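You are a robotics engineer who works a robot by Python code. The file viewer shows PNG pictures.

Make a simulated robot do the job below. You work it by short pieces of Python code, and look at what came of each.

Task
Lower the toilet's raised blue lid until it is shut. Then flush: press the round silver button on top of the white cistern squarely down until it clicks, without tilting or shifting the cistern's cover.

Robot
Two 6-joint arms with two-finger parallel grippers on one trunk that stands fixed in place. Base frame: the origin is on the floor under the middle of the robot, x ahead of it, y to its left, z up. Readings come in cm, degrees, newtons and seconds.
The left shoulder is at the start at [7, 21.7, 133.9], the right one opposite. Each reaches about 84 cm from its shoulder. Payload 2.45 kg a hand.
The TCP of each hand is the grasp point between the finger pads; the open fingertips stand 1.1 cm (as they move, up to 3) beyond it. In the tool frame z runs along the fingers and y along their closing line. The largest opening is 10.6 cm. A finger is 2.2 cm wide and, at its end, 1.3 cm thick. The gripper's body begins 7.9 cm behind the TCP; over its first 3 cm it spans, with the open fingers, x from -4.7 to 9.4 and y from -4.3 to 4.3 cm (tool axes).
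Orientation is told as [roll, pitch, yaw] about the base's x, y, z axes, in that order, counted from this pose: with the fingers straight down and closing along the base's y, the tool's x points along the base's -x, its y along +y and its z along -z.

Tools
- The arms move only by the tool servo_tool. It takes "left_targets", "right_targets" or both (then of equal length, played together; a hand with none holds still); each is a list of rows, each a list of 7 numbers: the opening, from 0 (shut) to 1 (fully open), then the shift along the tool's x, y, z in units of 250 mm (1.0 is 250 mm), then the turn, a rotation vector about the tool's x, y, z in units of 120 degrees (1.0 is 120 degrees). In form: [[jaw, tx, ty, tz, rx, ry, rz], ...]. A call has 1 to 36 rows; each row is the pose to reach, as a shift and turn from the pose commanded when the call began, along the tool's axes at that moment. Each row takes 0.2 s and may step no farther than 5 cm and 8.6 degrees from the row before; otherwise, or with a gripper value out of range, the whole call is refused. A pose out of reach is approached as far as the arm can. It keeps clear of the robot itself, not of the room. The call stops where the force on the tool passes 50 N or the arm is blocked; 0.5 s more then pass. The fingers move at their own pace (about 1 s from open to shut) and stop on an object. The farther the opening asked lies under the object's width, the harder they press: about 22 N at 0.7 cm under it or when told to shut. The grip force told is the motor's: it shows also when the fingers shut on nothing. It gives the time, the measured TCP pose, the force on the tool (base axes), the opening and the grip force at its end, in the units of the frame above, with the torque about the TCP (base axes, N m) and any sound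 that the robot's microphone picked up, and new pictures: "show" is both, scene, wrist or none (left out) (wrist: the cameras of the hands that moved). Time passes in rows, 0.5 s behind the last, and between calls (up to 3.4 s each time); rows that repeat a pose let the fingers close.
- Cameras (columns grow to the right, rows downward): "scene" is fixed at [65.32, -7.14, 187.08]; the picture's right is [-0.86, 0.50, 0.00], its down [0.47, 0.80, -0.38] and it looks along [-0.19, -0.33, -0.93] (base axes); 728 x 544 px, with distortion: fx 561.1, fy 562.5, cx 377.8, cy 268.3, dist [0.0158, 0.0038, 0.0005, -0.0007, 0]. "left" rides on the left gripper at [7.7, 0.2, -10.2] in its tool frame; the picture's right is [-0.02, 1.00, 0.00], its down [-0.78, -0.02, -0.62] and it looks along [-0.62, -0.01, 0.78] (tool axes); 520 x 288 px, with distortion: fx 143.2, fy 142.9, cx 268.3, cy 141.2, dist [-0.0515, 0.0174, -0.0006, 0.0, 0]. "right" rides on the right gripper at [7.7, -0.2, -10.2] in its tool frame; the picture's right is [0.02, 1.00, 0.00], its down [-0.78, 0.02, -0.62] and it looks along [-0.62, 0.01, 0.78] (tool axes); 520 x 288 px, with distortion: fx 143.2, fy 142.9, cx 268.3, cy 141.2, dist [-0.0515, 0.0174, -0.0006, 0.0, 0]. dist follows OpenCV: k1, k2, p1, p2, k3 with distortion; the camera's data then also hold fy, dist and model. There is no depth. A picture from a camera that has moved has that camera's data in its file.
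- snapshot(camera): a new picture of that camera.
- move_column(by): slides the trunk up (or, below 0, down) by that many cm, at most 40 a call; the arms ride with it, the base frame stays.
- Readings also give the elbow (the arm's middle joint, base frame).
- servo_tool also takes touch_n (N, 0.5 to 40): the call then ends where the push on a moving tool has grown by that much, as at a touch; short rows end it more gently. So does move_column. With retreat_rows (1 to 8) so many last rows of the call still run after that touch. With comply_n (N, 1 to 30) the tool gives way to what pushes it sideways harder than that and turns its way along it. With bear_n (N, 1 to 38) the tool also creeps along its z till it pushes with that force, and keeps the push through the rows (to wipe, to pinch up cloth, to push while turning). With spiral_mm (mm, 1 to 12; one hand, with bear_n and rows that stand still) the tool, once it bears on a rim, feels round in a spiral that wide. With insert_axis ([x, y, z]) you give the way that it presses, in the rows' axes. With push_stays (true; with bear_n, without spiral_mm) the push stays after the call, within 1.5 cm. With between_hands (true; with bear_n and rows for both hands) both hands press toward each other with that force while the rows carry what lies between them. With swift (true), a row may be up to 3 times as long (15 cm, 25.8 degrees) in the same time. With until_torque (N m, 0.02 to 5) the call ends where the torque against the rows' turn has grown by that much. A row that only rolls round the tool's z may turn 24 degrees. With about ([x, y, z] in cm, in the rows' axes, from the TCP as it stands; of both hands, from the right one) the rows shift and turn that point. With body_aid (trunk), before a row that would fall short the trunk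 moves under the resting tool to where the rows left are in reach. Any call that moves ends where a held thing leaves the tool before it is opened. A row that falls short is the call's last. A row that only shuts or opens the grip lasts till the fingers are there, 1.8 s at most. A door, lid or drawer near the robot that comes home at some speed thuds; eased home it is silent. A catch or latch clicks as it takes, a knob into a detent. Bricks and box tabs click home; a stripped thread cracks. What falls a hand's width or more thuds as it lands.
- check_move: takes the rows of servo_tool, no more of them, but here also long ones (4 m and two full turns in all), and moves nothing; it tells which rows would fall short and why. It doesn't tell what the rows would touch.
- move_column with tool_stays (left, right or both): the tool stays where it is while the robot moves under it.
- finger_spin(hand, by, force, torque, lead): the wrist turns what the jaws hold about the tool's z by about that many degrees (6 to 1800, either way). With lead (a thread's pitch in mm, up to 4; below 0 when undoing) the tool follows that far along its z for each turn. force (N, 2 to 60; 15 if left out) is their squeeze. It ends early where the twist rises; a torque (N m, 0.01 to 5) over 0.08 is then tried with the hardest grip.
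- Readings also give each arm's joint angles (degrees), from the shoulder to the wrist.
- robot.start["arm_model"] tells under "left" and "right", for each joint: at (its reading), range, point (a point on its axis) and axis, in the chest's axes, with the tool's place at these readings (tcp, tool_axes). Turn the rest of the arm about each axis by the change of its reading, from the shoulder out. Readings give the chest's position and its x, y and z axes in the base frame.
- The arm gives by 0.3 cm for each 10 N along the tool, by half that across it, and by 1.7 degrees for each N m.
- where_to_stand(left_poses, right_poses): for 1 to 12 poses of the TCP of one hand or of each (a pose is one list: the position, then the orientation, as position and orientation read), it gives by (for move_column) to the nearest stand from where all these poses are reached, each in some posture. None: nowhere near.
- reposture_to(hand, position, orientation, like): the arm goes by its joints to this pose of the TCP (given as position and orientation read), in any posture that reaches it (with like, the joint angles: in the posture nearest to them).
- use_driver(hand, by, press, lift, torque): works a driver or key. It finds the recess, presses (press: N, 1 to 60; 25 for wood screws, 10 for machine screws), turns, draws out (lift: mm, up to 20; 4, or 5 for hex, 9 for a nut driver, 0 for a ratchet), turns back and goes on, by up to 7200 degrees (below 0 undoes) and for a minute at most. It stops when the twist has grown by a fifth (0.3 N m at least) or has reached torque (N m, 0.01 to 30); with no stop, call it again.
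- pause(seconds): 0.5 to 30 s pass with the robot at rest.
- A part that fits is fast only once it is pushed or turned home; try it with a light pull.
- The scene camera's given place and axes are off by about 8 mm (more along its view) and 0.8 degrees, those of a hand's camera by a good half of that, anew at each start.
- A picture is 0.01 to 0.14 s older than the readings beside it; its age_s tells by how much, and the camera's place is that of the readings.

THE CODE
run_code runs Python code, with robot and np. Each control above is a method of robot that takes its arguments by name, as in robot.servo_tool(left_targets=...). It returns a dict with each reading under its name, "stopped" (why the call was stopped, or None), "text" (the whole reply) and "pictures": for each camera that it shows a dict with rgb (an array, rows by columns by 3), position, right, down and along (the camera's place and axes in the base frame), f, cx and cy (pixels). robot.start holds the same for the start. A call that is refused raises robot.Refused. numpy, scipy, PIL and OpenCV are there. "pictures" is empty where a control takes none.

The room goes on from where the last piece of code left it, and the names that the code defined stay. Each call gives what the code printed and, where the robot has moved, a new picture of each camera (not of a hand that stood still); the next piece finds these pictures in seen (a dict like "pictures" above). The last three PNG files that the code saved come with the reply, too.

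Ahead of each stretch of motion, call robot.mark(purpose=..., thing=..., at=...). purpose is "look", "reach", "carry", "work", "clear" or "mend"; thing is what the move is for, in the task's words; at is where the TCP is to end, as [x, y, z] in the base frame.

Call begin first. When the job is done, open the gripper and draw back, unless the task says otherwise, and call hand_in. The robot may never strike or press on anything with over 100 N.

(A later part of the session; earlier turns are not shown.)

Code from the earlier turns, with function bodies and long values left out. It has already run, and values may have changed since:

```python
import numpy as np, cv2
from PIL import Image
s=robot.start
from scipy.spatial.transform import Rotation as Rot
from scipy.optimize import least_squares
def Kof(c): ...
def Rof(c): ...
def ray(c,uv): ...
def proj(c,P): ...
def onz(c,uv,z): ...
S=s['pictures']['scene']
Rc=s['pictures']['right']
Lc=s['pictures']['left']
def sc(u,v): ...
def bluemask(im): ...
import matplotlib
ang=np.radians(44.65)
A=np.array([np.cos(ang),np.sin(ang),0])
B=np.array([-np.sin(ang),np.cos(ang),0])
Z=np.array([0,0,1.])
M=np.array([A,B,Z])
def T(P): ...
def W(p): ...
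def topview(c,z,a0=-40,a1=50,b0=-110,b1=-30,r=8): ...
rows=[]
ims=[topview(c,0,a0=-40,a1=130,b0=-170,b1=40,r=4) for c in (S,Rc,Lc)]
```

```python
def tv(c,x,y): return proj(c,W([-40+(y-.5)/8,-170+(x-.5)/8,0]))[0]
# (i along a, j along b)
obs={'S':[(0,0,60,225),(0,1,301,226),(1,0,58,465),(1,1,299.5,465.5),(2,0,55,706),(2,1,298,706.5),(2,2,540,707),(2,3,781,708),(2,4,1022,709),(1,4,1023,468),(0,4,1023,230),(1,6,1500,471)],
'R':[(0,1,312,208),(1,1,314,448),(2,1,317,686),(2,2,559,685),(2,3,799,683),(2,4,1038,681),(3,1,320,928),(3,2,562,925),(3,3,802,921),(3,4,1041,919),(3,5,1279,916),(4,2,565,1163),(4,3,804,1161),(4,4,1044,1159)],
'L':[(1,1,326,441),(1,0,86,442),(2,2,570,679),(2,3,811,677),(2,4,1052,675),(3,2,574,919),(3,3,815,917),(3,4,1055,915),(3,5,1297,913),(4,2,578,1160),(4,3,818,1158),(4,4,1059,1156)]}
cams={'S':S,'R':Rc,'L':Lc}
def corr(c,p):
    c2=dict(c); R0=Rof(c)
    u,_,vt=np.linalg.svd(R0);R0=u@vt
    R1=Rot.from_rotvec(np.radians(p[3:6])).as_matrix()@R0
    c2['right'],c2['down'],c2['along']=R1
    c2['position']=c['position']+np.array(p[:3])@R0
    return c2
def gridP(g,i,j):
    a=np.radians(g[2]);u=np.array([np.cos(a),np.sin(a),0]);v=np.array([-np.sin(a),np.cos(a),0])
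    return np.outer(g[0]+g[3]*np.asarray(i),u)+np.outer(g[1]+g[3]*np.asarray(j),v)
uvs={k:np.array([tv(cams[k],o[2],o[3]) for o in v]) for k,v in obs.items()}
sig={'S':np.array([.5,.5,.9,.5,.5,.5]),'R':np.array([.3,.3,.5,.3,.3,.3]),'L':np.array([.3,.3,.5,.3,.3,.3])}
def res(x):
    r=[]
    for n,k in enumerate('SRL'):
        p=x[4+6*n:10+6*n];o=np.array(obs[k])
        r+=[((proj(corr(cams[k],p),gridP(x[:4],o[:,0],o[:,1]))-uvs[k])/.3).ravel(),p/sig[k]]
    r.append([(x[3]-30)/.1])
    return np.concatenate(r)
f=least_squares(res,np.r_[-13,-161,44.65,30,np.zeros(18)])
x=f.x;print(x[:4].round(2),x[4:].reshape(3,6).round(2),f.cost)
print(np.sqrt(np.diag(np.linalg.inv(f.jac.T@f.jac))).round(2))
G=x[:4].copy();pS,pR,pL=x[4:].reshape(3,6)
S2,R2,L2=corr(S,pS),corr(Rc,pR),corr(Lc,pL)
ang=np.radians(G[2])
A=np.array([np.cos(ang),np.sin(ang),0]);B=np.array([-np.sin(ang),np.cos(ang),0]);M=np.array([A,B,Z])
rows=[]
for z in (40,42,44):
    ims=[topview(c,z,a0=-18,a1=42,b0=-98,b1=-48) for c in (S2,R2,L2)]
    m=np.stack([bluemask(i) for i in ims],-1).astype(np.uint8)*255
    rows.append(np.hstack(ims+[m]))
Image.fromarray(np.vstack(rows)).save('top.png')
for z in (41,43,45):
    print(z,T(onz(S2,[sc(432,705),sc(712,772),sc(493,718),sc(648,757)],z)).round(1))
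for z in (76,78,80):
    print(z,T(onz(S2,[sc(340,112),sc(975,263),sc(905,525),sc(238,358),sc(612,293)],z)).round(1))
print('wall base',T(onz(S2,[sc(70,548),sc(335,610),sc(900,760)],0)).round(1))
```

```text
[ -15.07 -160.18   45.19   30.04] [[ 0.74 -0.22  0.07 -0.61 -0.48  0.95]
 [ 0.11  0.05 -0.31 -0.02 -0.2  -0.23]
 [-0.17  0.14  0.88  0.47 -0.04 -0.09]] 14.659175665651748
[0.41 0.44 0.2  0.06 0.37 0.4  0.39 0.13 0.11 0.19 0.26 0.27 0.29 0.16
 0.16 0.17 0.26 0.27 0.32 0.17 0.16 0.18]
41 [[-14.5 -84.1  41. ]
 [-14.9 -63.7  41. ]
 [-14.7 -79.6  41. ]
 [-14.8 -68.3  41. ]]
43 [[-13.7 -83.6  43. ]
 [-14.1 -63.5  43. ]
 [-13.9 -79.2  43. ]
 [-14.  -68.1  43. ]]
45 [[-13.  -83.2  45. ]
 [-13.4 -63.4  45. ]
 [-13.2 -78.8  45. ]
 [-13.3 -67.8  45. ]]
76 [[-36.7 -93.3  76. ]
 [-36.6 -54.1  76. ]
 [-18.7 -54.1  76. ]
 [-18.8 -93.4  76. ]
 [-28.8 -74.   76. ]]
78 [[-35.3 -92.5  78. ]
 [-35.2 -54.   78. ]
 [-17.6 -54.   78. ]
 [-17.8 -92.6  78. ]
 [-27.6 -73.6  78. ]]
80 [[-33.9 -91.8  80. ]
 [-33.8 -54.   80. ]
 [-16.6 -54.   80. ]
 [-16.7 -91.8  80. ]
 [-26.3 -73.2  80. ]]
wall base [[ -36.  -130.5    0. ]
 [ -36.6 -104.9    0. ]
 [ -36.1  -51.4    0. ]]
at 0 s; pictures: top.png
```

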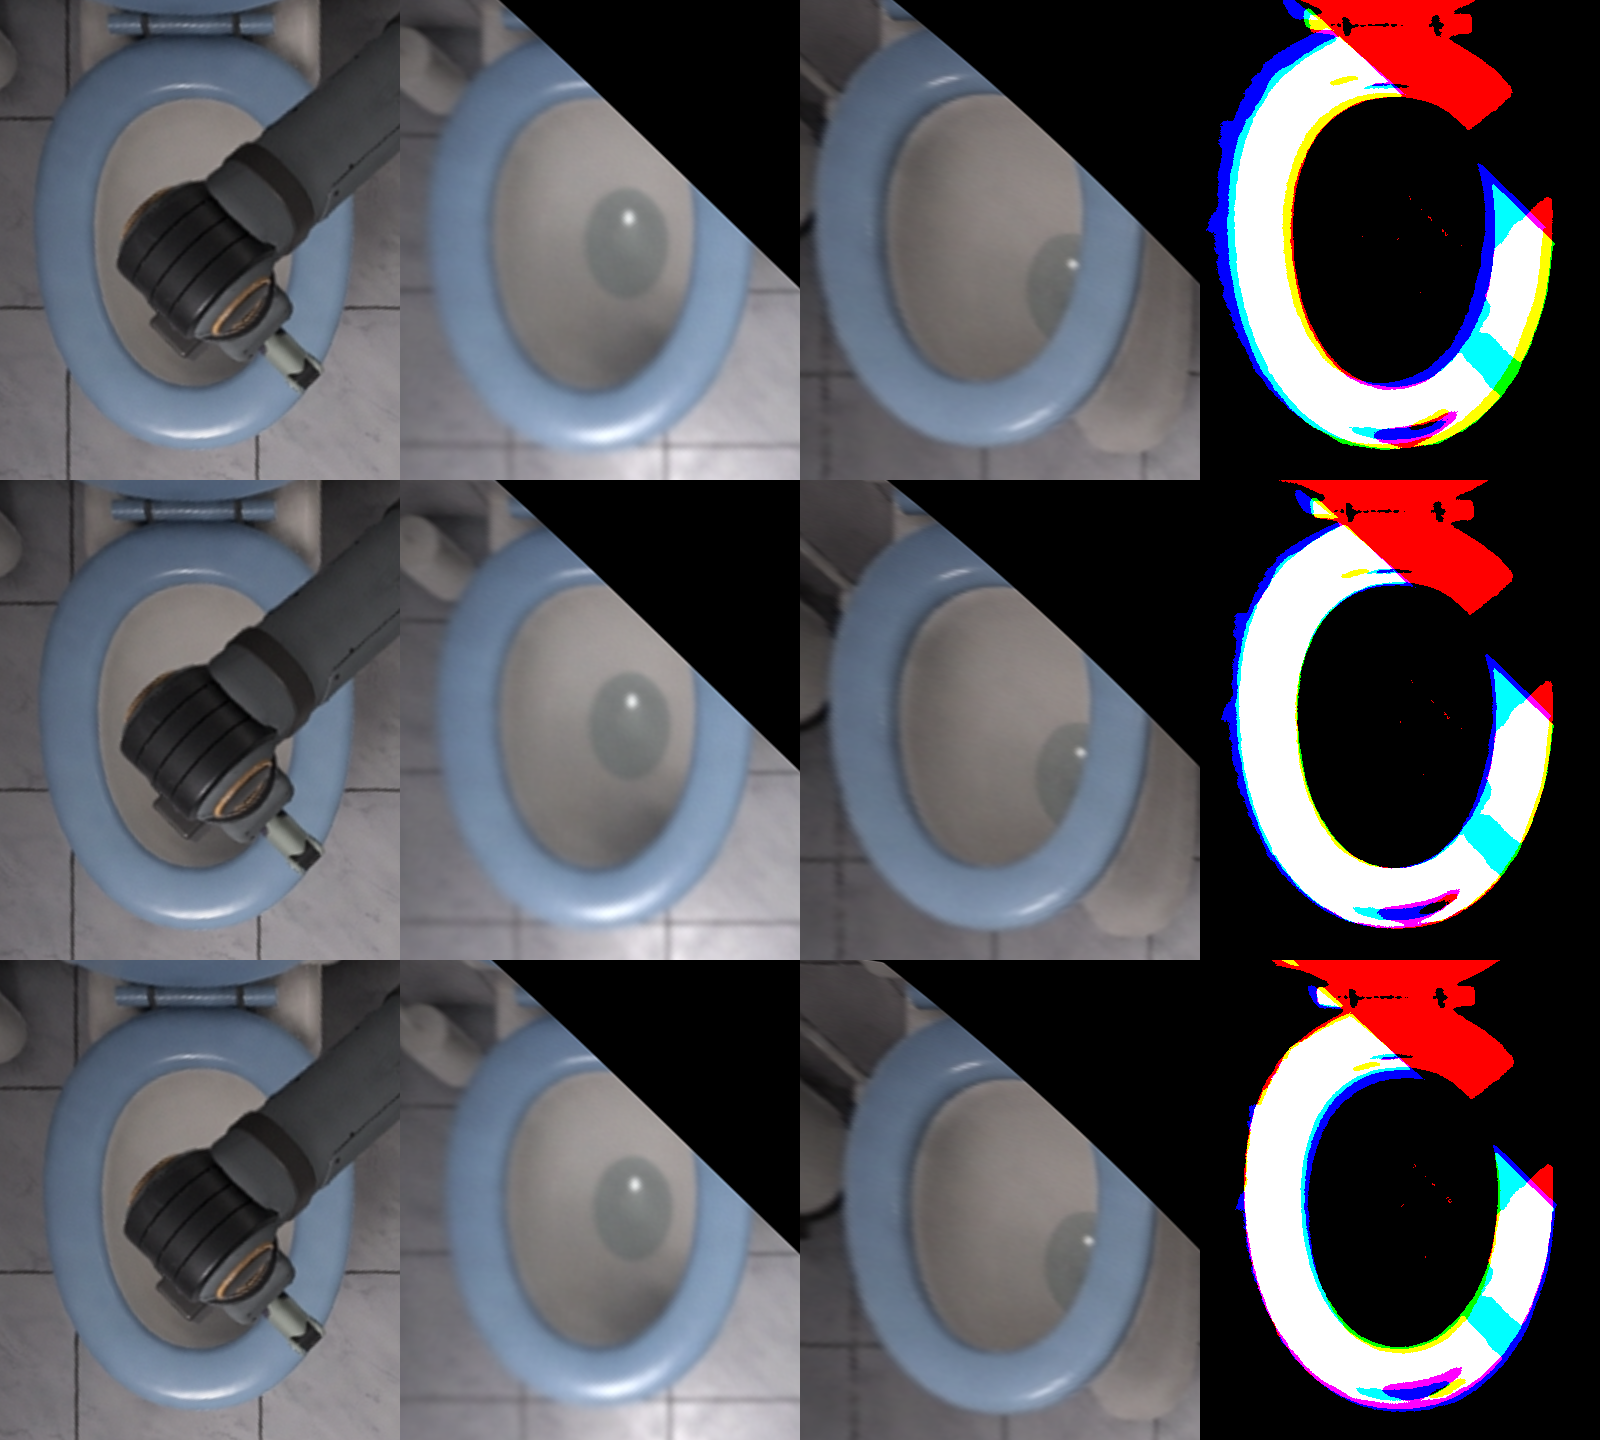

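```python
b0=-73.4;Ha,Hz=-13.4,44.5
def lidview(c,th,off=0,r=8):
    rr,bb=np.meshgrid(np.arange(58,-4,-1/r),np.arange(b0-25,b0+25,1/r),indexing='ij')
    t=np.radians(th)
    P=W(np.c_[Ha+rr.ravel()*np.cos(t)-off*np.sin(t),bb.ravel(),Hz+rr.ravel()*np.sin(t)+off*np.cos(t)])
    uv=proj(c,P).astype(np.float32).reshape(rr.shape+(2,))
    im=cv2.remap(c['rgb'],uv[...,0],uv[...,1],cv2.INTER_CUBIC)
    im[(((P-c['position'])@c['along'])<1).reshape(rr.shape)]=0
    return im
rows=[]
for th in (90,93,96):
    i=lidview(S2,th);j=lidview(R2,th);m=bluemask(i)
    rows.append(np.hstack([i,j,np.stack([m,m[:,::-1],bluemask(j)],-1).astype(np.uint8)*255]))
Image.fromarray(np.vstack(rows)).save('top.png')
print(W([-15,b0,94]),W([36,b0,46]),W([-27.5,b0,79]),T([7,-21.7,133]),T(s['right_position']))
```

```text
[ 41.5045269  -62.36933739  94.        ] [ 77.44577555 -26.18610031  46.        ] [ 32.69539733 -71.23777785  79.        ] [-10.46250008 -20.25897559 133.        ] [ 29.77793594 -60.67101723 102.66      ]
at 0 s; pictures: top.png
```

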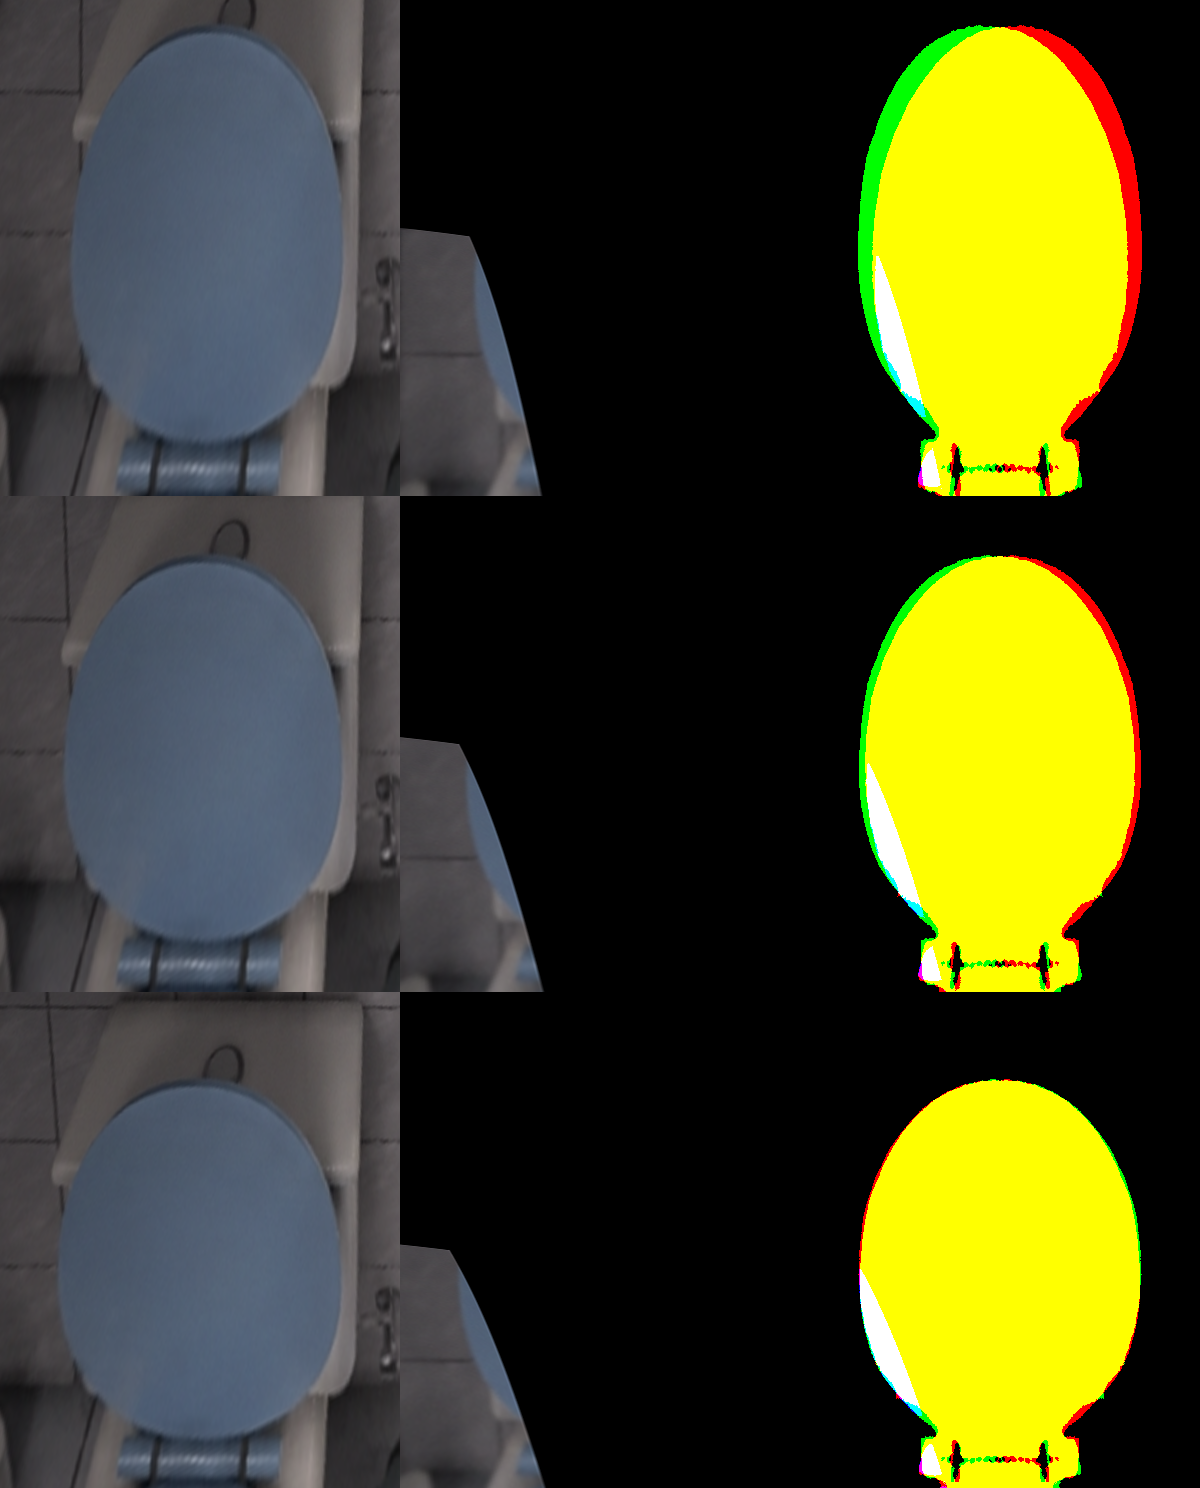

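```python
am=s['arm_model']['right']
q0=np.array(am['at']);PT=np.array(am['point']);AX=np.array(am['axis']);RG=np.array(am['range'])
idx=[0,1,3,4,5,6]
CH=np.array(s['chest position']);CA=np.array(s['chest axes']).T
def fk(q,cz):
    R=np.eye(3);t=np.zeros(3);pts=[]
    for i in range(7):
        pts.append(R@PT[i]+t)
        if i==2: continue
        Ri=Rot.from_rotvec(AX[i]/np.linalg.norm(AX[i])*np.radians(q[i]-q0[i])).as_matrix()
        t=t+R@(PT[i]-Ri@PT[i]);R=R@Ri
    c=np.array([CH[0],CH[1],cz])
    return CA@(R@np.array(am['tcp'])+t)+c, CA@R@np.array(am['tool_axes']).T, np.array(pts)@CA.T+c
def ik(P,R,cz,qi):
    def r(x):
        q=np.zeros(7);q[idx]=x;p,Rr,_=fk(q,cz)
        return np.r_[p-P,20*Rot.from_matrix(Rr@R.T).as_rotvec()]
    f=least_squares(r,np.clip(np.array(qi)[idx],RG[idx,0]+.01,RG[idx,1]-.01),bounds=(RG[idx,0],RG[idx,1]))
    q=np.zeros(7);q[idx]=f.x
    return q,np.linalg.norm(f.fun)
R00=np.diag([-1.,1,-1])
def o2R(o): return Rot.from_euler('xyz',o,degrees=True).as_matrix()@R00
def R2o(R): return Rot.from_matrix(R@R00.T).as_euler('xyz',degrees=True)
def lidpose(th,phi,r,db,off=0,back=0):
    t=np.radians(th);ph=np.radians(phi)
    er=np.cos(t)*A+np.sin(t)*Z;en=-np.sin(t)*A+np.cos(t)*Z
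    z=-np.cos(ph)*B-np.sin(ph)*er;x=np.sin(ph)*B-np.cos(ph)*er
    return W([Ha,b0+db,Hz])+r*er+off*en-back*z,np.c_[x,np.cross(z,x),z]
def interp(P0,R0,P1,R1,n):
    rv=Rot.from_matrix(R1@R0.T).as_rotvec()
    return [(P0+(P1-P0)*k/n,Rot.from_rotvec(rv*k/n).as_matrix()@R0) for k in range(1,n+1)]
np.set_printoptions(suppress=True,linewidth=170,precision=2)
m=bluemask(lidview(S2,95.5))
for r in (46,45,44,42,40,38,35,30,25):
    w=np.where(m[int((58-r)*8)])[0];print(r,w[0]/8-25,w[-1]/8-25)
for phi in (25,35):
  for cz in (70,80):
    print('phi',phi,'cz',cz)
    q=q0.copy();P,R,_=fk(q,cz)
    for p,Rr in interp(P,R,*lidpose(95.5,phi,41,9,back=8),8): q,e=ik(p,Rr,cz,q)
    print('pre',q.round(),round(e,2),T(fk(q,cz)[2][[3,5]]).round().tolist())
    for th in (95.5,80,60,40,20,2):
        q,e=ik(*lidpose(th,phi,41,9),cz,q);print(th,q.round(),round(e,2),T(fk(q,cz)[2][[3,5]]).round().tolist())
    q,e=ik(*lidpose(2,phi,41,9,back=6),cz,q);print('out',q.round(),round(e,2))
```

```text
46 -6.625 6.5
45 -8.25 8.25
44 -9.5 9.375
42 -11.375 11.375
40 -12.875 12.75
38 -14.125 13.875
35 -15.5 15.25
30 -17.0 16.75
25 -17.5 17.25
phi 25 cz 70
pre [  68.  102.    0.  118.   72. -115.   48.] 3.38 [[-34.0, -37.0, 75.0], [-16.0, -38.0, 102.0]]
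95.5 [  62.   90.    0.  110.   56. -115.   41.] 5.06 [[-31.0, -42.0, 73.0], [-14.0, -47.0, 100.0]]
80 [  53.   79.    0.  125.   41. -115.   38.] 0.58 [[-27.0, -45.0, 69.0], [-5.0, -45.0, 93.0]]
60 [  57.    5.    0.  117.  -51. -110.  -25.] 0.0 [[6.0, -41.0, 56.0], [12.0, -45.0, 88.0]]
40 [ 44. -18.   0. 102. -78. -86. -24.] 0.0 [[11.0, -29.0, 52.0], [25.0, -45.0, 77.0]]
20 [ 36. -22.   0.  81. -94. -78. -12.] 0.0 [[11.0, -26.0, 49.0], [34.0, -45.0, 62.0]]
2 [  36.  -18.    0.   53. -104.  -81.    1.] 0.0 [[10.0, -27.0, 49.0], [37.0, -45.0, 46.0]]
out [  38.  -23.    0.   46. -108.  -87.    5.] 1.31
phi 25 cz 80
pre [  53.  107.    0.  126.   75. -115.   65.] 9.79 [[-34.0, -37.0, 88.0], [-8.0, -40.0, 107.0]]
95.5 [  44.   93.    0.  115.   55. -115.   56.] 10.62 [[-31.0, -42.0, 83.0], [-7.0, -50.0, 104.0]]
80 [  32.   90.    0.  131.   44. -110.   59.] 3.08 [[-30.0, -43.0, 82.0], [-1.0, -46.0, 96.0]]
60 [  37.    7.    0.  125.  -47. -104.  -15.] 0.0 [[1.0, -37.0, 58.0], [12.0, -45.0, 88.0]]
40 [ 30. -18.   0. 103. -78. -79. -13.] 0.0 [[8.0, -26.0, 57.0], [25.0, -45.0, 77.0]]
20 [ 30. -19.   0.  72. -95. -77.   3.] 0.0 [[8.0, -25.0, 57.0], [34.0, -45.0, 62.0]]
2 [  50.  -15.    0.   11. -102.  -85.   29.] 0.41 [[12.0, -32.0, 64.0], [36.0, -45.0, 47.0]]
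out [  49.  -20.    0.   11. -103.  -91.   29.] 0.43
phi 35 cz 70
pre [  68.  103.    0.  112.   77. -115.   44.] 0.82 [[-35.0, -37.0, 75.0], [-18.0, -40.0, 103.0]]
95.5 [  61.   93.    0.  105.   64. -115.   40.] 3.05 [[-31.0, -41.0, 73.0], [-16.0, -48.0, 101.0]]
80 [ 29. 131.   0. 115.  86. -81.  57.] 0.0 [[-31.0, -31.0, 88.0], [-4.0, -47.0, 97.0]]
60 [ 11. 147.   0. 122.  81. -62.  65.] 6.68 [[-23.0, -30.0, 95.0], [4.0, -47.0, 89.0]]
40 [ -4. 147.   0. 128.  55. -56.  75.] 14.61 [[-18.0, -35.0, 95.0], [7.0, -47.0, 78.0]]
20 [-25. 147.   0. 128.  28. -61.  80.] 20.83 [[-12.0, -41.0, 91.0], [7.0, -48.0, 67.0]]
2 [-46. 147.   0. 123.  11. -69.  76.] 24.9 [[-8.0, -46.0, 85.0], [6.0, -48.0, 56.0]]
out [-43. 147.   0. 128.   6. -70.  77.] 27.9
phi 35 cz 80
pre [  55.  106.    0.  116.   80. -115.   56.] 7.72 [[-34.0, -37.0, 87.0], [-12.0, -43.0, 110.0]]
95.5 [  47.   94.    0.  108.   64. -115.   50.] 8.95 [[-31.0, -42.0, 84.0], [-10.0, -52.0, 106.0]]
80 [  36.   90.    0.  126.   53. -112.   56.] 1.57 [[-30.0, -43.0, 82.0], [-2.0, -47.0, 98.0]]
60 [  44.    6.    0.  118.  -51. -113.  -17.] 0.0 [[4.0, -39.0, 61.0], [13.0, -47.0, 91.0]]
40 [ 37. -16.   0.  95. -79. -91. -11.] 0.0 [[9.0, -28.0, 59.0], [28.0, -47.0, 79.0]]
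20 [ 39. -18.   0.  60. -92. -89.   6.] 0.0 [[10.0, -28.0, 60.0], [37.0, -47.0, 63.0]]
2 [ 52. -15.   0.  11. -96. -90.  27.] 2.56 [[12.0, -32.0, 65.0], [37.0, -45.0, 48.0]]
out [ 52. -21.   0.  11. -97. -94.  27.] 3.16
at 0 s; pictures: none, as the robot has not moved
```

```python
def rv(ax,d): return Rot.from_rotvec(np.array(ax)/np.linalg.norm(ax)*np.radians(d)).as_matrix()
TA=np.array(am['tool_axes']).T;wt=TA.T@(PT[5]-np.array(am['tcp']))
wrap=lambda a:(a+180)%360-180
def aik(P,R,cz):
    c=np.array([CH[0],CH[1],cz]);w=CA.T@(P+R@wt-c)-PT[1];Rc_=CA.T@R
    u=PT[3]-PT[1];f=PT[5]-PT[3];L1,L2=np.linalg.norm(u),np.linalg.norm(f)
    ce=(w@w-L1**2-L2**2)/(2*L1*L2)
    if abs(ce)>1: return []
    d4=np.degrees(np.arccos(ce)-np.arccos(u@f/L1/L2));R4=rv(AX[3],d4);v=u+R4@f
    k=np.cross(AX[1],v)[1];sn=w[1]/k
    if abs(sn)>1: return []
    out=[]
    for d2 in (np.degrees(np.arcsin(sn)),180-np.degrees(np.arcsin(sn))):
        R2_=rv(AX[1],d2);v2=R2_@v
        d1=wrap(np.degrees(np.arctan2(w[2],w[0])-np.arctan2(v2[2],v2[0])))
        Rw=(rv(AX[0],d1)@R2_@R4).T@Rc_@TA.T
        zt=Rw@AX[6];a=AX[4]/np.linalg.norm(AX[4])
        bend=np.degrees(np.arccos(np.clip(zt@a,-1,1)))
        for q6 in (-bend,bend):
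            R6=rv(AX[5],q6-q0[5]);z1=R6@AX[6]
            p1=z1-a*(z1@a);p2=zt-a*(zt@a)
            d5=np.degrees(np.arctan2(np.cross(p1,p2)@a,p1@p2))
            R7=(rv(a,d5)@R6).T@Rw
            d7=np.degrees(Rot.from_matrix(R7).as_rotvec()@AX[6])
            q=np.array([q0[0]+d1,d2,0,q0[3]+d4,d5,q6,d7])
            out.append((q,min((q-RG[:,0])[idx].min(),(RG[:,1]-q)[idx].min())))
    return out
# lid outline (ellipse front): point with normal phi, inset d
def edge(phi,d):
    ph=np.radians(phi);a_,b_=23.5,17.4;rc=23.9
    n=np.hypot(a_*np.sin(ph),b_*np.cos(ph))
    return rc+a_*a_*np.sin(ph)/n-d*np.sin(ph), b_*b_*np.cos(ph)/n-d*np.cos(ph)
for phi in (20,30,40,50,60,70,80,90):
    r,db=edge(phi,1.5);print('phi',phi,round(r,1),round(db,1))
    line=''
    for th,back in ((95.5,6),(95.5,0),(85,0),(70,0),(55,0),(40,0),(20,0),(2,0),(2,5)):
        ok=[]
        for cz in range(54,147,2):
            o=aik(*lidpose(th,phi,r,db,back=back),cz)
            if o and o[0][1]>1.5 and T(fk(o[0][0],cz)[2][3])[0]>-27: ok.append(cz)
        segs=np.split(ok,np.where(np.diff(ok)>2)[0]+1) if ok else []
        line+=f' {th}/{back}:'+','.join(f'{x[0]}-{x[-1]}' for x in segs)
    print(line)
for cz in range(70,140,5):
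    o=aik(W([-27.3,b0,81]),np.c_[B,np.cross(-Z,B),-Z],cz)
    for q,mg in o[::2]: print(cz,q.round(),round(mg),T(fk(q,cz)[2][3]).round())
```

```text
phi 20 33.8 14.2
 95.5/6:140-144 95.5/0:136-140 85/0:130-144 70/0:108-140 55/0:54-132 40/0:90-122 20/0:86-106 2/0:76-90 2/5:86-90
phi 30 37.6 12.4
 95.5/6: 95.5/0:144-146 85/0:136-146 70/0:102-146 55/0:54-136 40/0:54-64,88-122 20/0:84-100 2/0:70-82 2/5:82-82
phi 40 40.6 10.4
 95.5/6: 95.5/0: 85/0:140-146 70/0:100-146 55/0:76-138 40/0:54-120 20/0:54-92 2/0:54-68 2/5:
phi 50 42.7 8.2
 95.5/6: 95.5/0: 85/0:142-146 70/0:108-146 55/0:92-136 40/0:68-116 20/0:54-76 2/0: 2/5:
phi 60 44.2 6.1
 95.5/6: 95.5/0: 85/0:140-146 70/0:112-146 55/0:102-134 40/0:86-106 20/0: 2/0: 2/5:
phi 70 45.2 4.0
 95.5/6: 95.5/0: 85/0:136-146 70/0:116-146 55/0:108-128 40/0: 20/0: 2/0: 2/5:
phi 80 45.7 2.0
 95.5/6: 95.5/0:142-146 85/0:104-104,126-146 70/0:120-142 55/0:108-118 40/0: 20/0: 2/0: 2/5:
phi 90 45.9 0.0
 95.5/6:136-146 95.5/0:130-142 85/0:114-144 70/0:120-132 55/0: 40/0: 20/0: 2/0: 2/5:
75 [ 126.   53.    0.   13.  -33. -122.  -22.] -7 [-18. -46.  88.]
75 [ -32.  127.    0.   13.  133. -112.  -13.] 3 [-19. -45.  89.]
80 [  92.   62.    0.   41.   -3. -132.  -19.] -17 [-19. -49.  84.]
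80 [  -9.  118.    0.   41.  116. -104.    1.] 11 [-25. -42.  93.]
85 [  68.   71.    0.   51.   28. -130.   -6.] -15 [-23. -47.  84.]
85 [   1.  109.    0.   51.  104. -103.    7.] 12 [-28. -42.  95.]
90 [  31.   87.    0.   58.   70. -115.    9.] 0 [-29. -44.  90.]
90 [  21.   93.    0.   58.   81. -109.   10.] 6 [-30. -43.  93.]
120 [ -2.  72.   0.  51.  77. -77.   7.] 38 [-29. -42. 111.]
120 [-66. 108.   0.  51. 150. -51.  -5.] 0 [-23. -47. 121.]
125 [  9.  62.   0.  41.  64. -76.   2.] 39 [-25. -42. 112.]
125 [ -91.  118.    0.   41. -179.  -48.  -18.] -25 [-19. -49. 122.]
130 [ 27.  54.   0.  19.  50. -69. -10.] 17 [-20. -45. 116.]
130 [-120.  126.    0.   19. -150.  -56.  -23.] -54 [-18. -47. 119.]
at 0 s; pictures: none, as the robot has not moved
```

```python
def ona(c,uv,a):
    d=ray(c,uv);t=(a-c['position']@A)/(d@A);return c['position']+d*t[:,None]
print(T(ona(S2,[(510,35),(556,42),(571,3),(537,27),(487,258),(603,0),(660,0)],-36.3)).round(1))
Image.fromarray(np.clip(S['rgb'][0:300,430:728]*1.6,0,255).astype(np.uint8)).resize((1192,1200),Image.LANCZOS).save('sc.png')
for r,db in ((40,10.8),(42,9)):
  for phi in (0,10,15,20,25,30):
    line=f'r{r} phi{phi}'
    for th,back in ((95.5,6),(95.5,0),(85,0),(70,0),(55,0),(45,0),(35,0),(20,0),(2,0),(2,4)):
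        ok=[]
        for cz in range(54,147,1):
            o=aik(*lidpose(th,phi,r,db,back=back),cz)
            if o and o[0][1]>1.5 and T(fk(o[0][0],cz)[2][3])[0]>-27: ok.append(cz)
        segs=np.split(ok,np.where(np.diff(ok)>2)[0]+1) if ok else []
        line+=f' {th}/{back}:'+','.join(f'{x[0]}-{x[-1]}' for x in segs)
    print(line)
for phi in (10,20,30):
  for cz in (134,140,146):
    for back in (6,0):
        o=aik(*lidpose(95.5,phi,41,10,back=back),cz)
        if o: print(phi,cz,back,o[0][0].round(),T(fk(o[0][0],cz)[2][[3,5]]).round().tolist())
```

```text
[[-36.3 -47.3 114.7]
 [-36.3 -39.6 115.2]
 [-36.3 -39.7 123.1]
 [-36.3 -43.4 117.4]
 [-36.3 -34.4  29.1]
 [-36.3 -35.4 124.7]
 [-36.3 -27.8 126.5]]
r40 phi0 95.5/6:136-140 95.5/0:134-138 85/0:54-56,129-143 70/0:54-68,109-139 55/0:54-132 45/0:54-125 35/0:54-57,78-118 20/0:78-105 2/0:68-91 2/4:79-93
r40 phi10 95.5/6:141-145 95.5/0:55-55,138-142 85/0:132-146 70/0:73-75,107-142 55/0:54-134 45/0:54-126 35/0:54-54,85-118 20/0:81-104 2/0:70-88 2/4:80-89
r40 phi15 95.5/6:143-146 95.5/0:140-144 85/0:134-146 70/0:78-79,106-144 55/0:54-135 45/0:54-127 35/0:54-55,86-118 20/0:82-102 2/0:70-86 2/4:80-87
r40 phi20 95.5/6:145-146 95.5/0:141-146 85/0:135-146 70/0:83-83,104-145 55/0:54-136 45/0:54-127 35/0:54-57,87-117 20/0:82-101 2/0:69-83 2/4:79-84
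r40 phi25 95.5/6: 95.5/0:143-146 85/0:137-146 70/0:88-89,100-146 55/0:54-137 45/0:54-127 35/0:54-60,86-117 20/0:81-100 2/0:67-81 2/4:78-81
r40 phi30 95.5/6: 95.5/0:144-146 85/0:138-146 70/0:93-146 55/0:54-137 45/0:54-127 35/0:54-65,82-116 20/0:78-98 2/0:64-78 2/4:75-77
r42 phi0 95.5/6:54-54,137-141 95.5/0:136-140 85/0:54-58,130-144 70/0:54-71,108-140 55/0:54-133 45/0:54-125 35/0:54-117 20/0:72-104 2/0:62-89 2/4:76-90
r42 phi10 95.5/6:142-146 95.5/0:56-57,139-144 85/0:62-62,133-146 70/0:54-63,70-79,106-144 55/0:54-135 45/0:54-126 35/0:54-67,75-117 20/0:76-102 2/0:65-85 2/4:77-86
r42 phi15 95.5/6:145-146 95.5/0:59-59,141-145 85/0:135-146 70/0:54-55,79-83,104-145 55/0:54-135 45/0:54-127 35/0:54-67,76-117 20/0:76-100 2/0:64-83 2/4:77-83
r42 phi20 95.5/6: 95.5/0:143-146 85/0:136-146 70/0:84-91,99-146 55/0:54-136 45/0:54-127 35/0:54-116 20/0:76-99 2/0:63-80 2/4:76-80
r42 phi25 95.5/6: 95.5/0:144-146 85/0:138-146 70/0:89-146 55/0:54-137 45/0:54-127 35/0:54-115 20/0:73-97 2/0:60-77 2/4:74-77
r42 phi30 95.5/6: 95.5/0:146-146 85/0:139-146 70/0:93-146 55/0:54-137 45/0:54-127 35/0:54-115 20/0:54-60,65-95 2/0:54-73 2/4:71-73
10 134 6 [-45.  31.   0.  92. -86. -51. 144.] [[-32.0, -20.0, 114.0], [-18.0, -36.0, 90.0]]
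10 134 0 [-36.  34.   0.  83. -85. -46. 146.] [[-31.0, -23.0, 112.0], [-18.0, -42.0, 89.0]]
10 140 6 [ -35.   24.    0.   75. -102.  -48.  155.] [[-28.0, -19.0, 116.0], [-18.0, -36.0, 90.0]]
10 140 0 [ -24.   26.    0.   63. -104.  -44.  160.] [[-25.0, -24.0, 114.0], [-18.0, -42.0, 89.0]]
10 146 6 [ -21.   18.    0.   50. -119.  -51.  171.] [[-22.0, -22.0, 119.0], [-18.0, -36.0, 90.0]]
10 146 0 [  -6.   20.    0.   30. -128.  -50. -179.] [[-18.0, -27.0, 118.0], [-18.0, -42.0, 89.0]]
20 134 6 [-52.  43.   0. 102. -65. -50. 135.] [[-36.0, -24.0, 118.0], [-18.0, -37.0, 95.0]]
20 134 0 [-41.  42.   0.  91. -65. -42. 135.] [[-33.0, -25.0, 115.0], [-18.0, -43.0, 93.0]]
20 140 6 [-42.  31.   0.  87. -80. -41. 141.] [[-32.0, -21.0, 119.0], [-18.0, -37.0, 95.0]]
20 140 0 [-30.  31.   0.  74. -84. -35. 145.] [[-29.0, -24.0, 117.0], [-18.0, -43.0, 93.0]]
20 146 6 [-31.  23.   0.  68. -99. -38. 155.] [[-27.0, -21.0, 121.0], [-18.0, -37.0, 95.0]]
20 146 0 [ -17.   24.    0.   51. -110.  -35.  165.] [[-23.0, -25.0, 119.0], [-18.0, -43.0, 93.0]]
30 134 6 [-61.  63.   0. 109. -43. -54. 137.] [[-37.0, -31.0, 125.0], [-19.0, -39.0, 99.0]]
30 134 0 [-46.  52.   0.  96. -44. -40. 127.] [[-35.0, -29.0, 119.0], [-18.0, -45.0, 96.0]]
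30 140 6 [-47.  41.   0.  96. -56. -39. 129.] [[-34.0, -24.0, 123.0], [-19.0, -39.0, 99.0]]
30 140 0 [-34.  38.   0.  81. -59. -30. 128.] [[-31.0, -25.0, 119.0], [-18.0, -45.0, 96.0]]
30 146 6 [-37.  30.   0.  80. -73. -31. 136.] [[-30.0, -22.0, 124.0], [-19.0, -39.0, 99.0]]
30 146 0 [-23.  29.   0.  62. -85. -24. 145.] [[-26.0, -25.0, 121.0], [-18.0, -45.0, 96.0]]
at 0 s; pictures: sc.png
```

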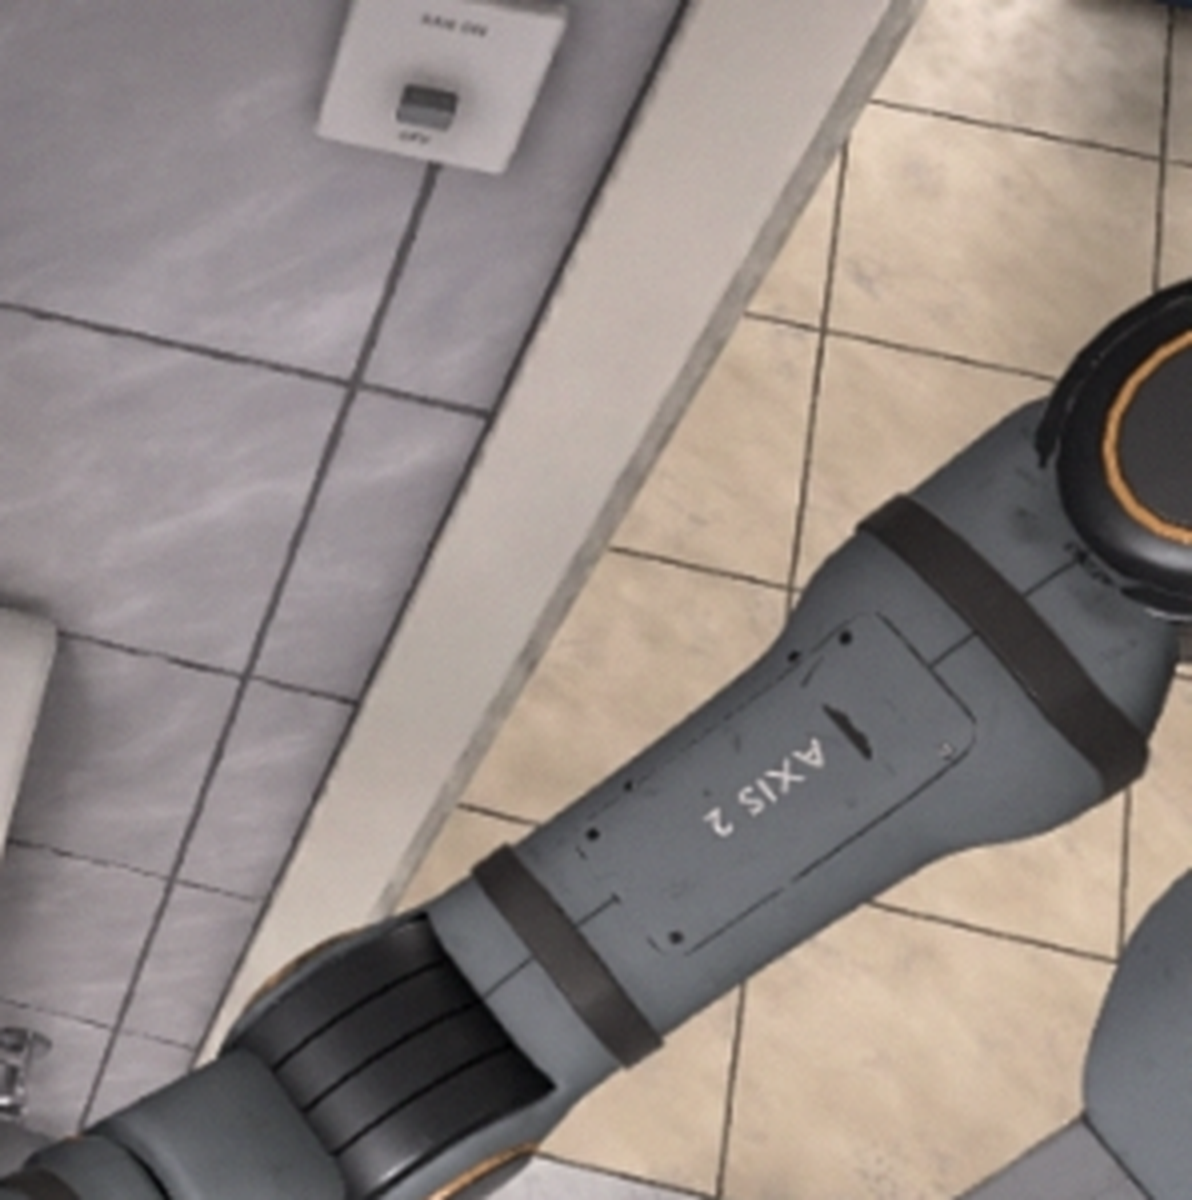

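```python
def lidpose(th,phi,r,db,off=0,back=0):
    t=np.radians(th);ph=np.radians(phi)
    er=np.cos(t)*A+np.sin(t)*Z;en=-np.sin(t)*A+np.cos(t)*Z
    z=-np.cos(ph)*B-np.sin(ph)*er;x=-np.sin(ph)*B+np.cos(ph)*er
    return W([Ha,b0+db,Hz])+r*er+off*en-back*z,np.c_[x,np.cross(z,x),z]
for r,db in ((40,10.8),(42,9)):
  for phi in (0,5,10,15,20):
    line=f'r{r} phi{phi}'
    for th,back in ((95.5,6),(95.5,0),(85,0),(70,0),(62,0),(55,0),(45,0),(35,0),(28,0),(20,0),(10,0),(2,0),(2,4)):
        ok=[]
        for cz in range(54,147,1):
            o=aik(*lidpose(th,phi,r,db,back=back),cz)
            if o and o[0][1]>1.5 and T(fk(o[0][0],cz)[2][3])[0]>-28: ok.append(cz)
        segs=np.split(ok,np.where(np.diff(ok)>2)[0]+1) if ok else []
        line+=f' {th}/{back}:'+','.join(f'{x[0]}-{x[-1]}' for x in segs)
    print(line)
for th,czs in ((95.5,(134,140)),(80,(134,140)),(65,(134,120,110)),(50,(125,115,105)),(35,(115,105,95)),(20,(102,95,87)),(2,(87,82))):
    for cz in czs:
        o=aik(*lidpose(th,10,40.5,10.4),cz)
        if o: print(th,cz,o[0][0].round(),T(fk(o[0][0],cz)[2][[3,5]]).round().tolist())
```

```text
r40 phi0 95.5/6:135-144 95.5/0:133-142 85/0:55-56,127-143 70/0:54-59,65-68,107-139 62/0:54-69,79-136 55/0:54-80,91-132 45/0:54-83,92-125 35/0:54-57,78-81,90-118 28/0:87-112 20/0:85-105 10/0:73-73,82-97 2/0:68-70,80-91 2/4:80-93
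r40 phi5 95.5/6:137-146 95.5/0:135-144 85/0:57-58,129-144 70/0:54-61,68-71,106-141 62/0:54-72,84-137 55/0:54-82,93-133 45/0:54-84,93-126 35/0:54-55,91-118 28/0:88-112 20/0:85-104 10/0:82-96 2/0:69-69,79-90 2/4:80-91
r40 phi10 95.5/6:140-146 95.5/0:55-55,137-146 85/0:131-146 70/0:73-75,105-143 62/0:54-76,89-139 55/0:54-84,95-134 45/0:54-84,95-127 35/0:54-54,91-118 28/0:89-111 20/0:86-104 10/0:82-94 2/0:79-88 2/4:80-89
r40 phi15 95.5/6:142-146 95.5/0:139-146 85/0:132-146 70/0:78-79,103-144 62/0:54-79,92-140 55/0:54-85,97-135 45/0:54-84,96-127 35/0:54-55,92-118 28/0:89-111 20/0:86-102 10/0:81-93 2/0:78-86 2/4:80-87
r40 phi20 95.5/6:144-146 95.5/0:140-146 85/0:134-146 70/0:83-84,101-145 62/0:54-81,94-141 55/0:54-86,99-136 45/0:54-85,97-127 35/0:54-57,93-117 28/0:89-110 20/0:85-101 10/0:81-91 2/0:77-83 2/4:79-84
r42 phi0 95.5/6:54-54,136-145 95.5/0:135-143 85/0:56-58,129-144 70/0:54-60,67-71,106-140 62/0:54-70,82-137 55/0:54-80,92-133 45/0:54-83,93-125 35/0:54-81,90-117 28/0:54-57,71-78,88-111 20/0:72-75,85-104 10/0:68-72,82-95 2/0:62-70,79-89 2/4:79-90
r42 phi5 95.5/6:139-146 95.5/0:54-55,136-145 85/0:58-60,130-146 70/0:54-63,70-75,105-142 62/0:54-73,86-138 55/0:54-82,94-134 45/0:54-84,94-126 35/0:54-81,91-117 28/0:54-54,76-78,88-110 20/0:75-75,85-103 10/0:70-71,81-94 2/0:64-68,78-87 2/4:79-88
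r42 phi10 95.5/6:141-146 95.5/0:56-57,138-146 85/0:62-62,132-146 70/0:54-63,73-79,103-144 62/0:54-76,90-139 55/0:54-84,96-135 45/0:54-84,96-126 35/0:54-67,75-81,92-117 28/0:89-110 20/0:85-102 10/0:70-70,81-92 2/0:65-67,78-85 2/4:78-86
r42 phi15 95.5/6:144-146 95.5/0:59-59,140-146 85/0:134-146 70/0:54-55,79-84,101-145 62/0:54-79,93-141 55/0:54-85,98-135 45/0:54-84,97-127 35/0:54-67,76-80,92-117 28/0:54-54,89-109 20/0:85-100 10/0:80-90 2/0:64-66,77-82 2/4:77-83
r42 phi20 95.5/6:146-146 95.5/0:142-146 85/0:135-146 70/0:84-146 62/0:54-81,96-142 55/0:54-86,100-136 45/0:54-85,98-127 35/0:54-80,93-116 28/0:54-57,89-108 20/0:85-99 10/0:79-88 2/0:63-64,75-80 2/4:76-80
95.5 134 [-35.  33.   0.  82. -86. -46. -34.] [[-30.0, -23.0, 112.0], [-18.0, -42.0, 89.0]]
95.5 140 [ -24.   25.    0.   62. -105.  -44.  -19.] [[-25.0, -23.0, 114.0], [-18.0, -42.0, 89.0]]
80 134 [-22.  18.   0.  81. -88. -45. -67.] [[-23.0, -21.0, 107.0], [-6.0, -42.0, 88.0]]
80 140 [ -13.   14.    0.   61. -104.  -45.  -51.] [[-18.0, -23.0, 111.0], [-6.0, -42.0, 88.0]]
65 134 [  -5.    5.    0.   63. -102.  -49.  -80.] [[-12.0, -22.0, 104.0], [5.0, -42.0, 85.0]]
65 120 [ -17.    9.    0.  101.  -75.  -50. -115.] [[-17.0, -19.0, 91.0], [5.0, -42.0, 85.0]]
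65 110 [ -18.   14.    0.  119.  -59.  -59. -134.] [[-19.0, -21.0, 82.0], [5.0, -42.0, 85.0]]
50 125 [   5.   -3.    0.   57. -105.  -54. -102.] [[-5.0, -23.0, 96.0], [15.0, -42.0, 78.0]]
50 115 [  -3.   -5.    0.   86.  -91.  -51. -128.] [[-8.0, -19.0, 85.0], [15.0, -42.0, 78.0]]
50 105 [  -4.   -7.    0.  105.  -79.  -53. -150.] [[-7.0, -18.0, 75.0], [15.0, -42.0, 78.0]]
35 115 [  18.   -9.    0.   42. -109.  -61. -115.] [[1.0, -26.0, 88.0], [23.0, -42.0, 70.0]]
35 105 [   8.  -12.    0.   75. -100.  -56. -141.] [[-1.0, -21.0, 77.0], [23.0, -42.0, 70.0]]
35 95 [   7.  -16.    0.   94.  -91.  -54. -162.] [[-0.0, -19.0, 67.0], [23.0, -42.0, 70.0]]
20 102 [  27.  -12.    0.   33. -111.  -67. -131.] [[5.0, -27.0, 78.0], [28.0, -42.0, 60.0]]
20 95 [  18.  -15.    0.   61. -106.  -61. -150.] [[3.0, -23.0, 69.0], [28.0, -42.0, 60.0]]
20 87 [  15.  -18.    0.   78. -101.  -58. -167.] [[3.0, -21.0, 60.0], [28.0, -42.0, 60.0]]
2 87 [  35.  -14.    0.   24. -114.  -72. -146.] [[8.0, -29.0, 65.0], [31.0, -42.0, 46.0]]
2 82 [  24.  -16.    0.   50. -111.  -66. -162.] [[5.0, -25.0, 57.0], [31.0, -42.0, 46.0]]
at 0 s; pictures: none, as the robot has not moved
```

```python
def mkrows(P0,R0,poses,jaws):
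    jaws=np.broadcast_to(jaws,(len(poses),))
    return [[float(j),*(R0.T@(p-P0)/25).tolist(),*(np.degrees(Rot.from_matrix(R0.T@R).as_rotvec())/120).tolist()] for (p,R),j in zip(poses,jaws)]
def steps(P0,R0,poses):
    a=[(P0,R0)]+list(poses)
    return np.array([[np.linalg.norm(a[i+1][0]-a[i][0]),np.degrees(Rot.from_matrix(a[i+1][1]@a[i][1].T).magnitude())] for i in range(len(poses))])
PHI=8;RG_,DB=41,11
cz=139.8
Pp,Rp=lidpose(95.5,PHI,RG_,DB,back=6.5)
P0=np.array(s['right_position'])+[0,0,6];R0=o2R(s['right_orientation'])
n=22
rvv=Rot.from_matrix(Rp@R0.T).as_rotvec();print(np.degrees(np.linalg.norm(rvv)))
Pc=(P0+Pp)/2+3*B+2*Z
path=[((1-t)**2*P0+2*t*(1-t)*Pc+t*t*Pp,Rot.from_rotvec(rvv*min(1,t*1.12)).as_matrix()@R0) for t in np.arange(1,n+1)/n]
print(steps(P0,R0,path).max(0))
for p,R in path:
    o=aik(p,R,cz)
    print(T(p).round(1),T(R[:,2]).round(2),(o[0][0].round(),round(o[0][1]),T(fk(o[0][0],cz)[2][[3,5]]).round().tolist()) if o else None)
```

```text
143.15020032833323
[2.46 7.29]
[ 27.6 -60.2 107.8] [-0.08 -0.04 -1.  ] (array([  48.,   -1.,    0.,   60.,   -5., -110.,   -7.]), 5, [[7.0, -37.0, 122.0], [29.0, -59.0, 129.0]])
[ 25.5 -59.7 106.9] [-0.15 -0.09 -0.98] (array([  44.,   -2.,    0.,   65.,  -12., -112.,  -14.]), 3, [[6.0, -36.0, 120.0], [29.0, -58.0, 128.0]])
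[ 23.3 -59.3 106.1] [-0.22 -0.14 -0.97] (array([  40.,   -2.,    0.,   70.,  -18., -112.,  -21.]), 3, [[6.0, -34.0, 119.0], [28.0, -56.0, 127.0]])
[ 21.2 -58.9 105.2] [-0.28 -0.2  -0.94] (array([  35.,   -3.,    0.,   75.,  -24., -112.,  -28.]), 3, [[5.0, -33.0, 117.0], [27.0, -55.0, 126.0]])
[ 19.1 -58.5 104.3] [-0.33 -0.26 -0.91] (array([  30.,   -4.,    0.,   80.,  -31., -111.,  -35.]), 4, [[4.0, -31.0, 116.0], [26.0, -53.0, 124.0]])
[ 16.9 -58.2 103.3] [-0.37 -0.33 -0.87] (array([  25.,   -5.,    0.,   84.,  -37., -109.,  -42.]), 6, [[2.0, -29.0, 114.0], [25.0, -51.0, 122.0]])
[ 14.8 -57.9 102.4] [-0.41 -0.4  -0.82] (array([  20.,   -6.,    0.,   88.,  -42., -105.,  -48.]), 10, [[1.0, -27.0, 113.0], [24.0, -49.0, 120.0]])
[ 12.6 -57.6 101.4] [-0.43 -0.47 -0.77] (array([  14.,   -7.,    0.,   92.,  -47., -101.,  -54.]), 14, [[-1.0, -25.0, 112.0], [22.0, -47.0, 118.0]])
[ 10.5 -57.3 100.4] [-0.44 -0.53 -0.72] (array([  9.,  -7.,   0.,  95., -51., -96., -58.]), 16, [[-2.0, -23.0, 111.0], [20.0, -46.0, 116.0]])
[  8.3 -57.   99.4] [-0.45 -0.6  -0.66] (array([  3.,  -7.,   0.,  98., -55., -90., -62.]), 16, [[-5.0, -21.0, 111.0], [18.0, -44.0, 114.0]])
[  6.2 -56.8  98.4] [-0.44 -0.67 -0.6 ] (array([ -3.,  -6.,   0., 100., -57., -84., -65.]), 17, [[-7.0, -19.0, 110.0], [16.0, -42.0, 112.0]])
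[  4.  -56.6  97.4] [-0.42 -0.73 -0.54] (array([ -8.,  -5.,   0., 102., -60., -78., -66.]), 18, [[-9.0, -18.0, 110.0], [13.0, -41.0, 109.0]])
[  1.9 -56.4  96.4] [-0.39 -0.78 -0.48] (array([-13.,  -3.,   0., 103., -62., -73., -66.]), 20, [[-12.0, -16.0, 110.0], [10.0, -39.0, 107.0]])
[ -0.3 -56.3  95.3] [-0.35 -0.84 -0.42] (array([-18.,   0.,   0., 103., -65., -67., -65.]), 23, [[-15.0, -16.0, 111.0], [7.0, -38.0, 104.0]])
[ -2.4 -56.2  94.2] [-0.3  -0.88 -0.36] (array([-23.,   3.,   0., 102., -69., -62., -63.]), 26, [[-18.0, -15.0, 111.0], [4.0, -37.0, 102.0]])
[ -4.5 -56.1  93.1] [-0.25 -0.92 -0.31] (array([-27.,   7.,   0., 100., -73., -58., -59.]), 30, [[-21.0, -15.0, 112.0], [1.0, -36.0, 100.0]])
[ -6.7 -56.   92. ] [-0.18 -0.95 -0.25] (array([-30.,  11.,   0.,  97., -78., -54., -54.]), 34, [[-23.0, -15.0, 113.0], [-3.0, -35.0, 98.0]])
[ -8.8 -55.9  90.9] [-0.11 -0.97 -0.21] (array([-33.,  14.,   0.,  93., -85., -52., -48.]), 33, [[-25.0, -16.0, 114.0], [-6.0, -35.0, 95.0]])
[-11.  -55.9  89.7] [-0.04 -0.99 -0.16] (array([-35.,  17.,   0.,  88., -94., -50., -41.]), 31, [[-26.0, -17.0, 115.0], [-10.0, -35.0, 93.0]])
[-13.1 -55.9  88.6] [ 0.01 -0.99 -0.14] (array([ -36.,   19.,    0.,   83., -100.,  -50.,  -34.]), 30, [[-27.0, -17.0, 115.0], [-13.0, -34.0, 92.0]])
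[-15.3 -55.9  87.4] [ 0.01 -0.99 -0.14] (array([ -36.,   21.,    0.,   79., -103.,  -50.,  -28.]), 30, [[-28.0, -18.0, 116.0], [-16.0, -34.0, 90.0]])
[-17.4 -56.   86.2] [ 0.01 -0.99 -0.14] (array([ -35.,   22.,    0.,   74., -105.,  -51.,  -23.]), 31, [[-28.0, -18.0, 116.0], [-18.0, -34.0, 89.0]])
at 0 s; pictures: none, as the robot has not moved
```

```python
Pg,Rg=lidpose(95.5,PHI,RG_,DB)
robot.mark(purpose='reach',thing="toilet's raised blue lid",at=Pg.round(1).tolist())
r=robot.move_column(by=6)
print(r['right_position'],r['chest position'])
Pc0=np.array(r['right_position']);Rc0=o2R(r['right_orientation'])
rows=mkrows(Pc0,Rc0,path[:15],np.linspace(1,.6,16)[1:])
ck=robot.check_move(right_targets=rows);print(ck['text'])
print({k:v for k,v in ck.items() if k!='text'})
```

```text
[64.0, -21.71, 108.53] [0.6, -0.01, 139.85]
every row is in reach
{'stopped': None, 'every row is in reach': '', 'pictures': {}}
at 1 s; pictures: scene, right, left
```

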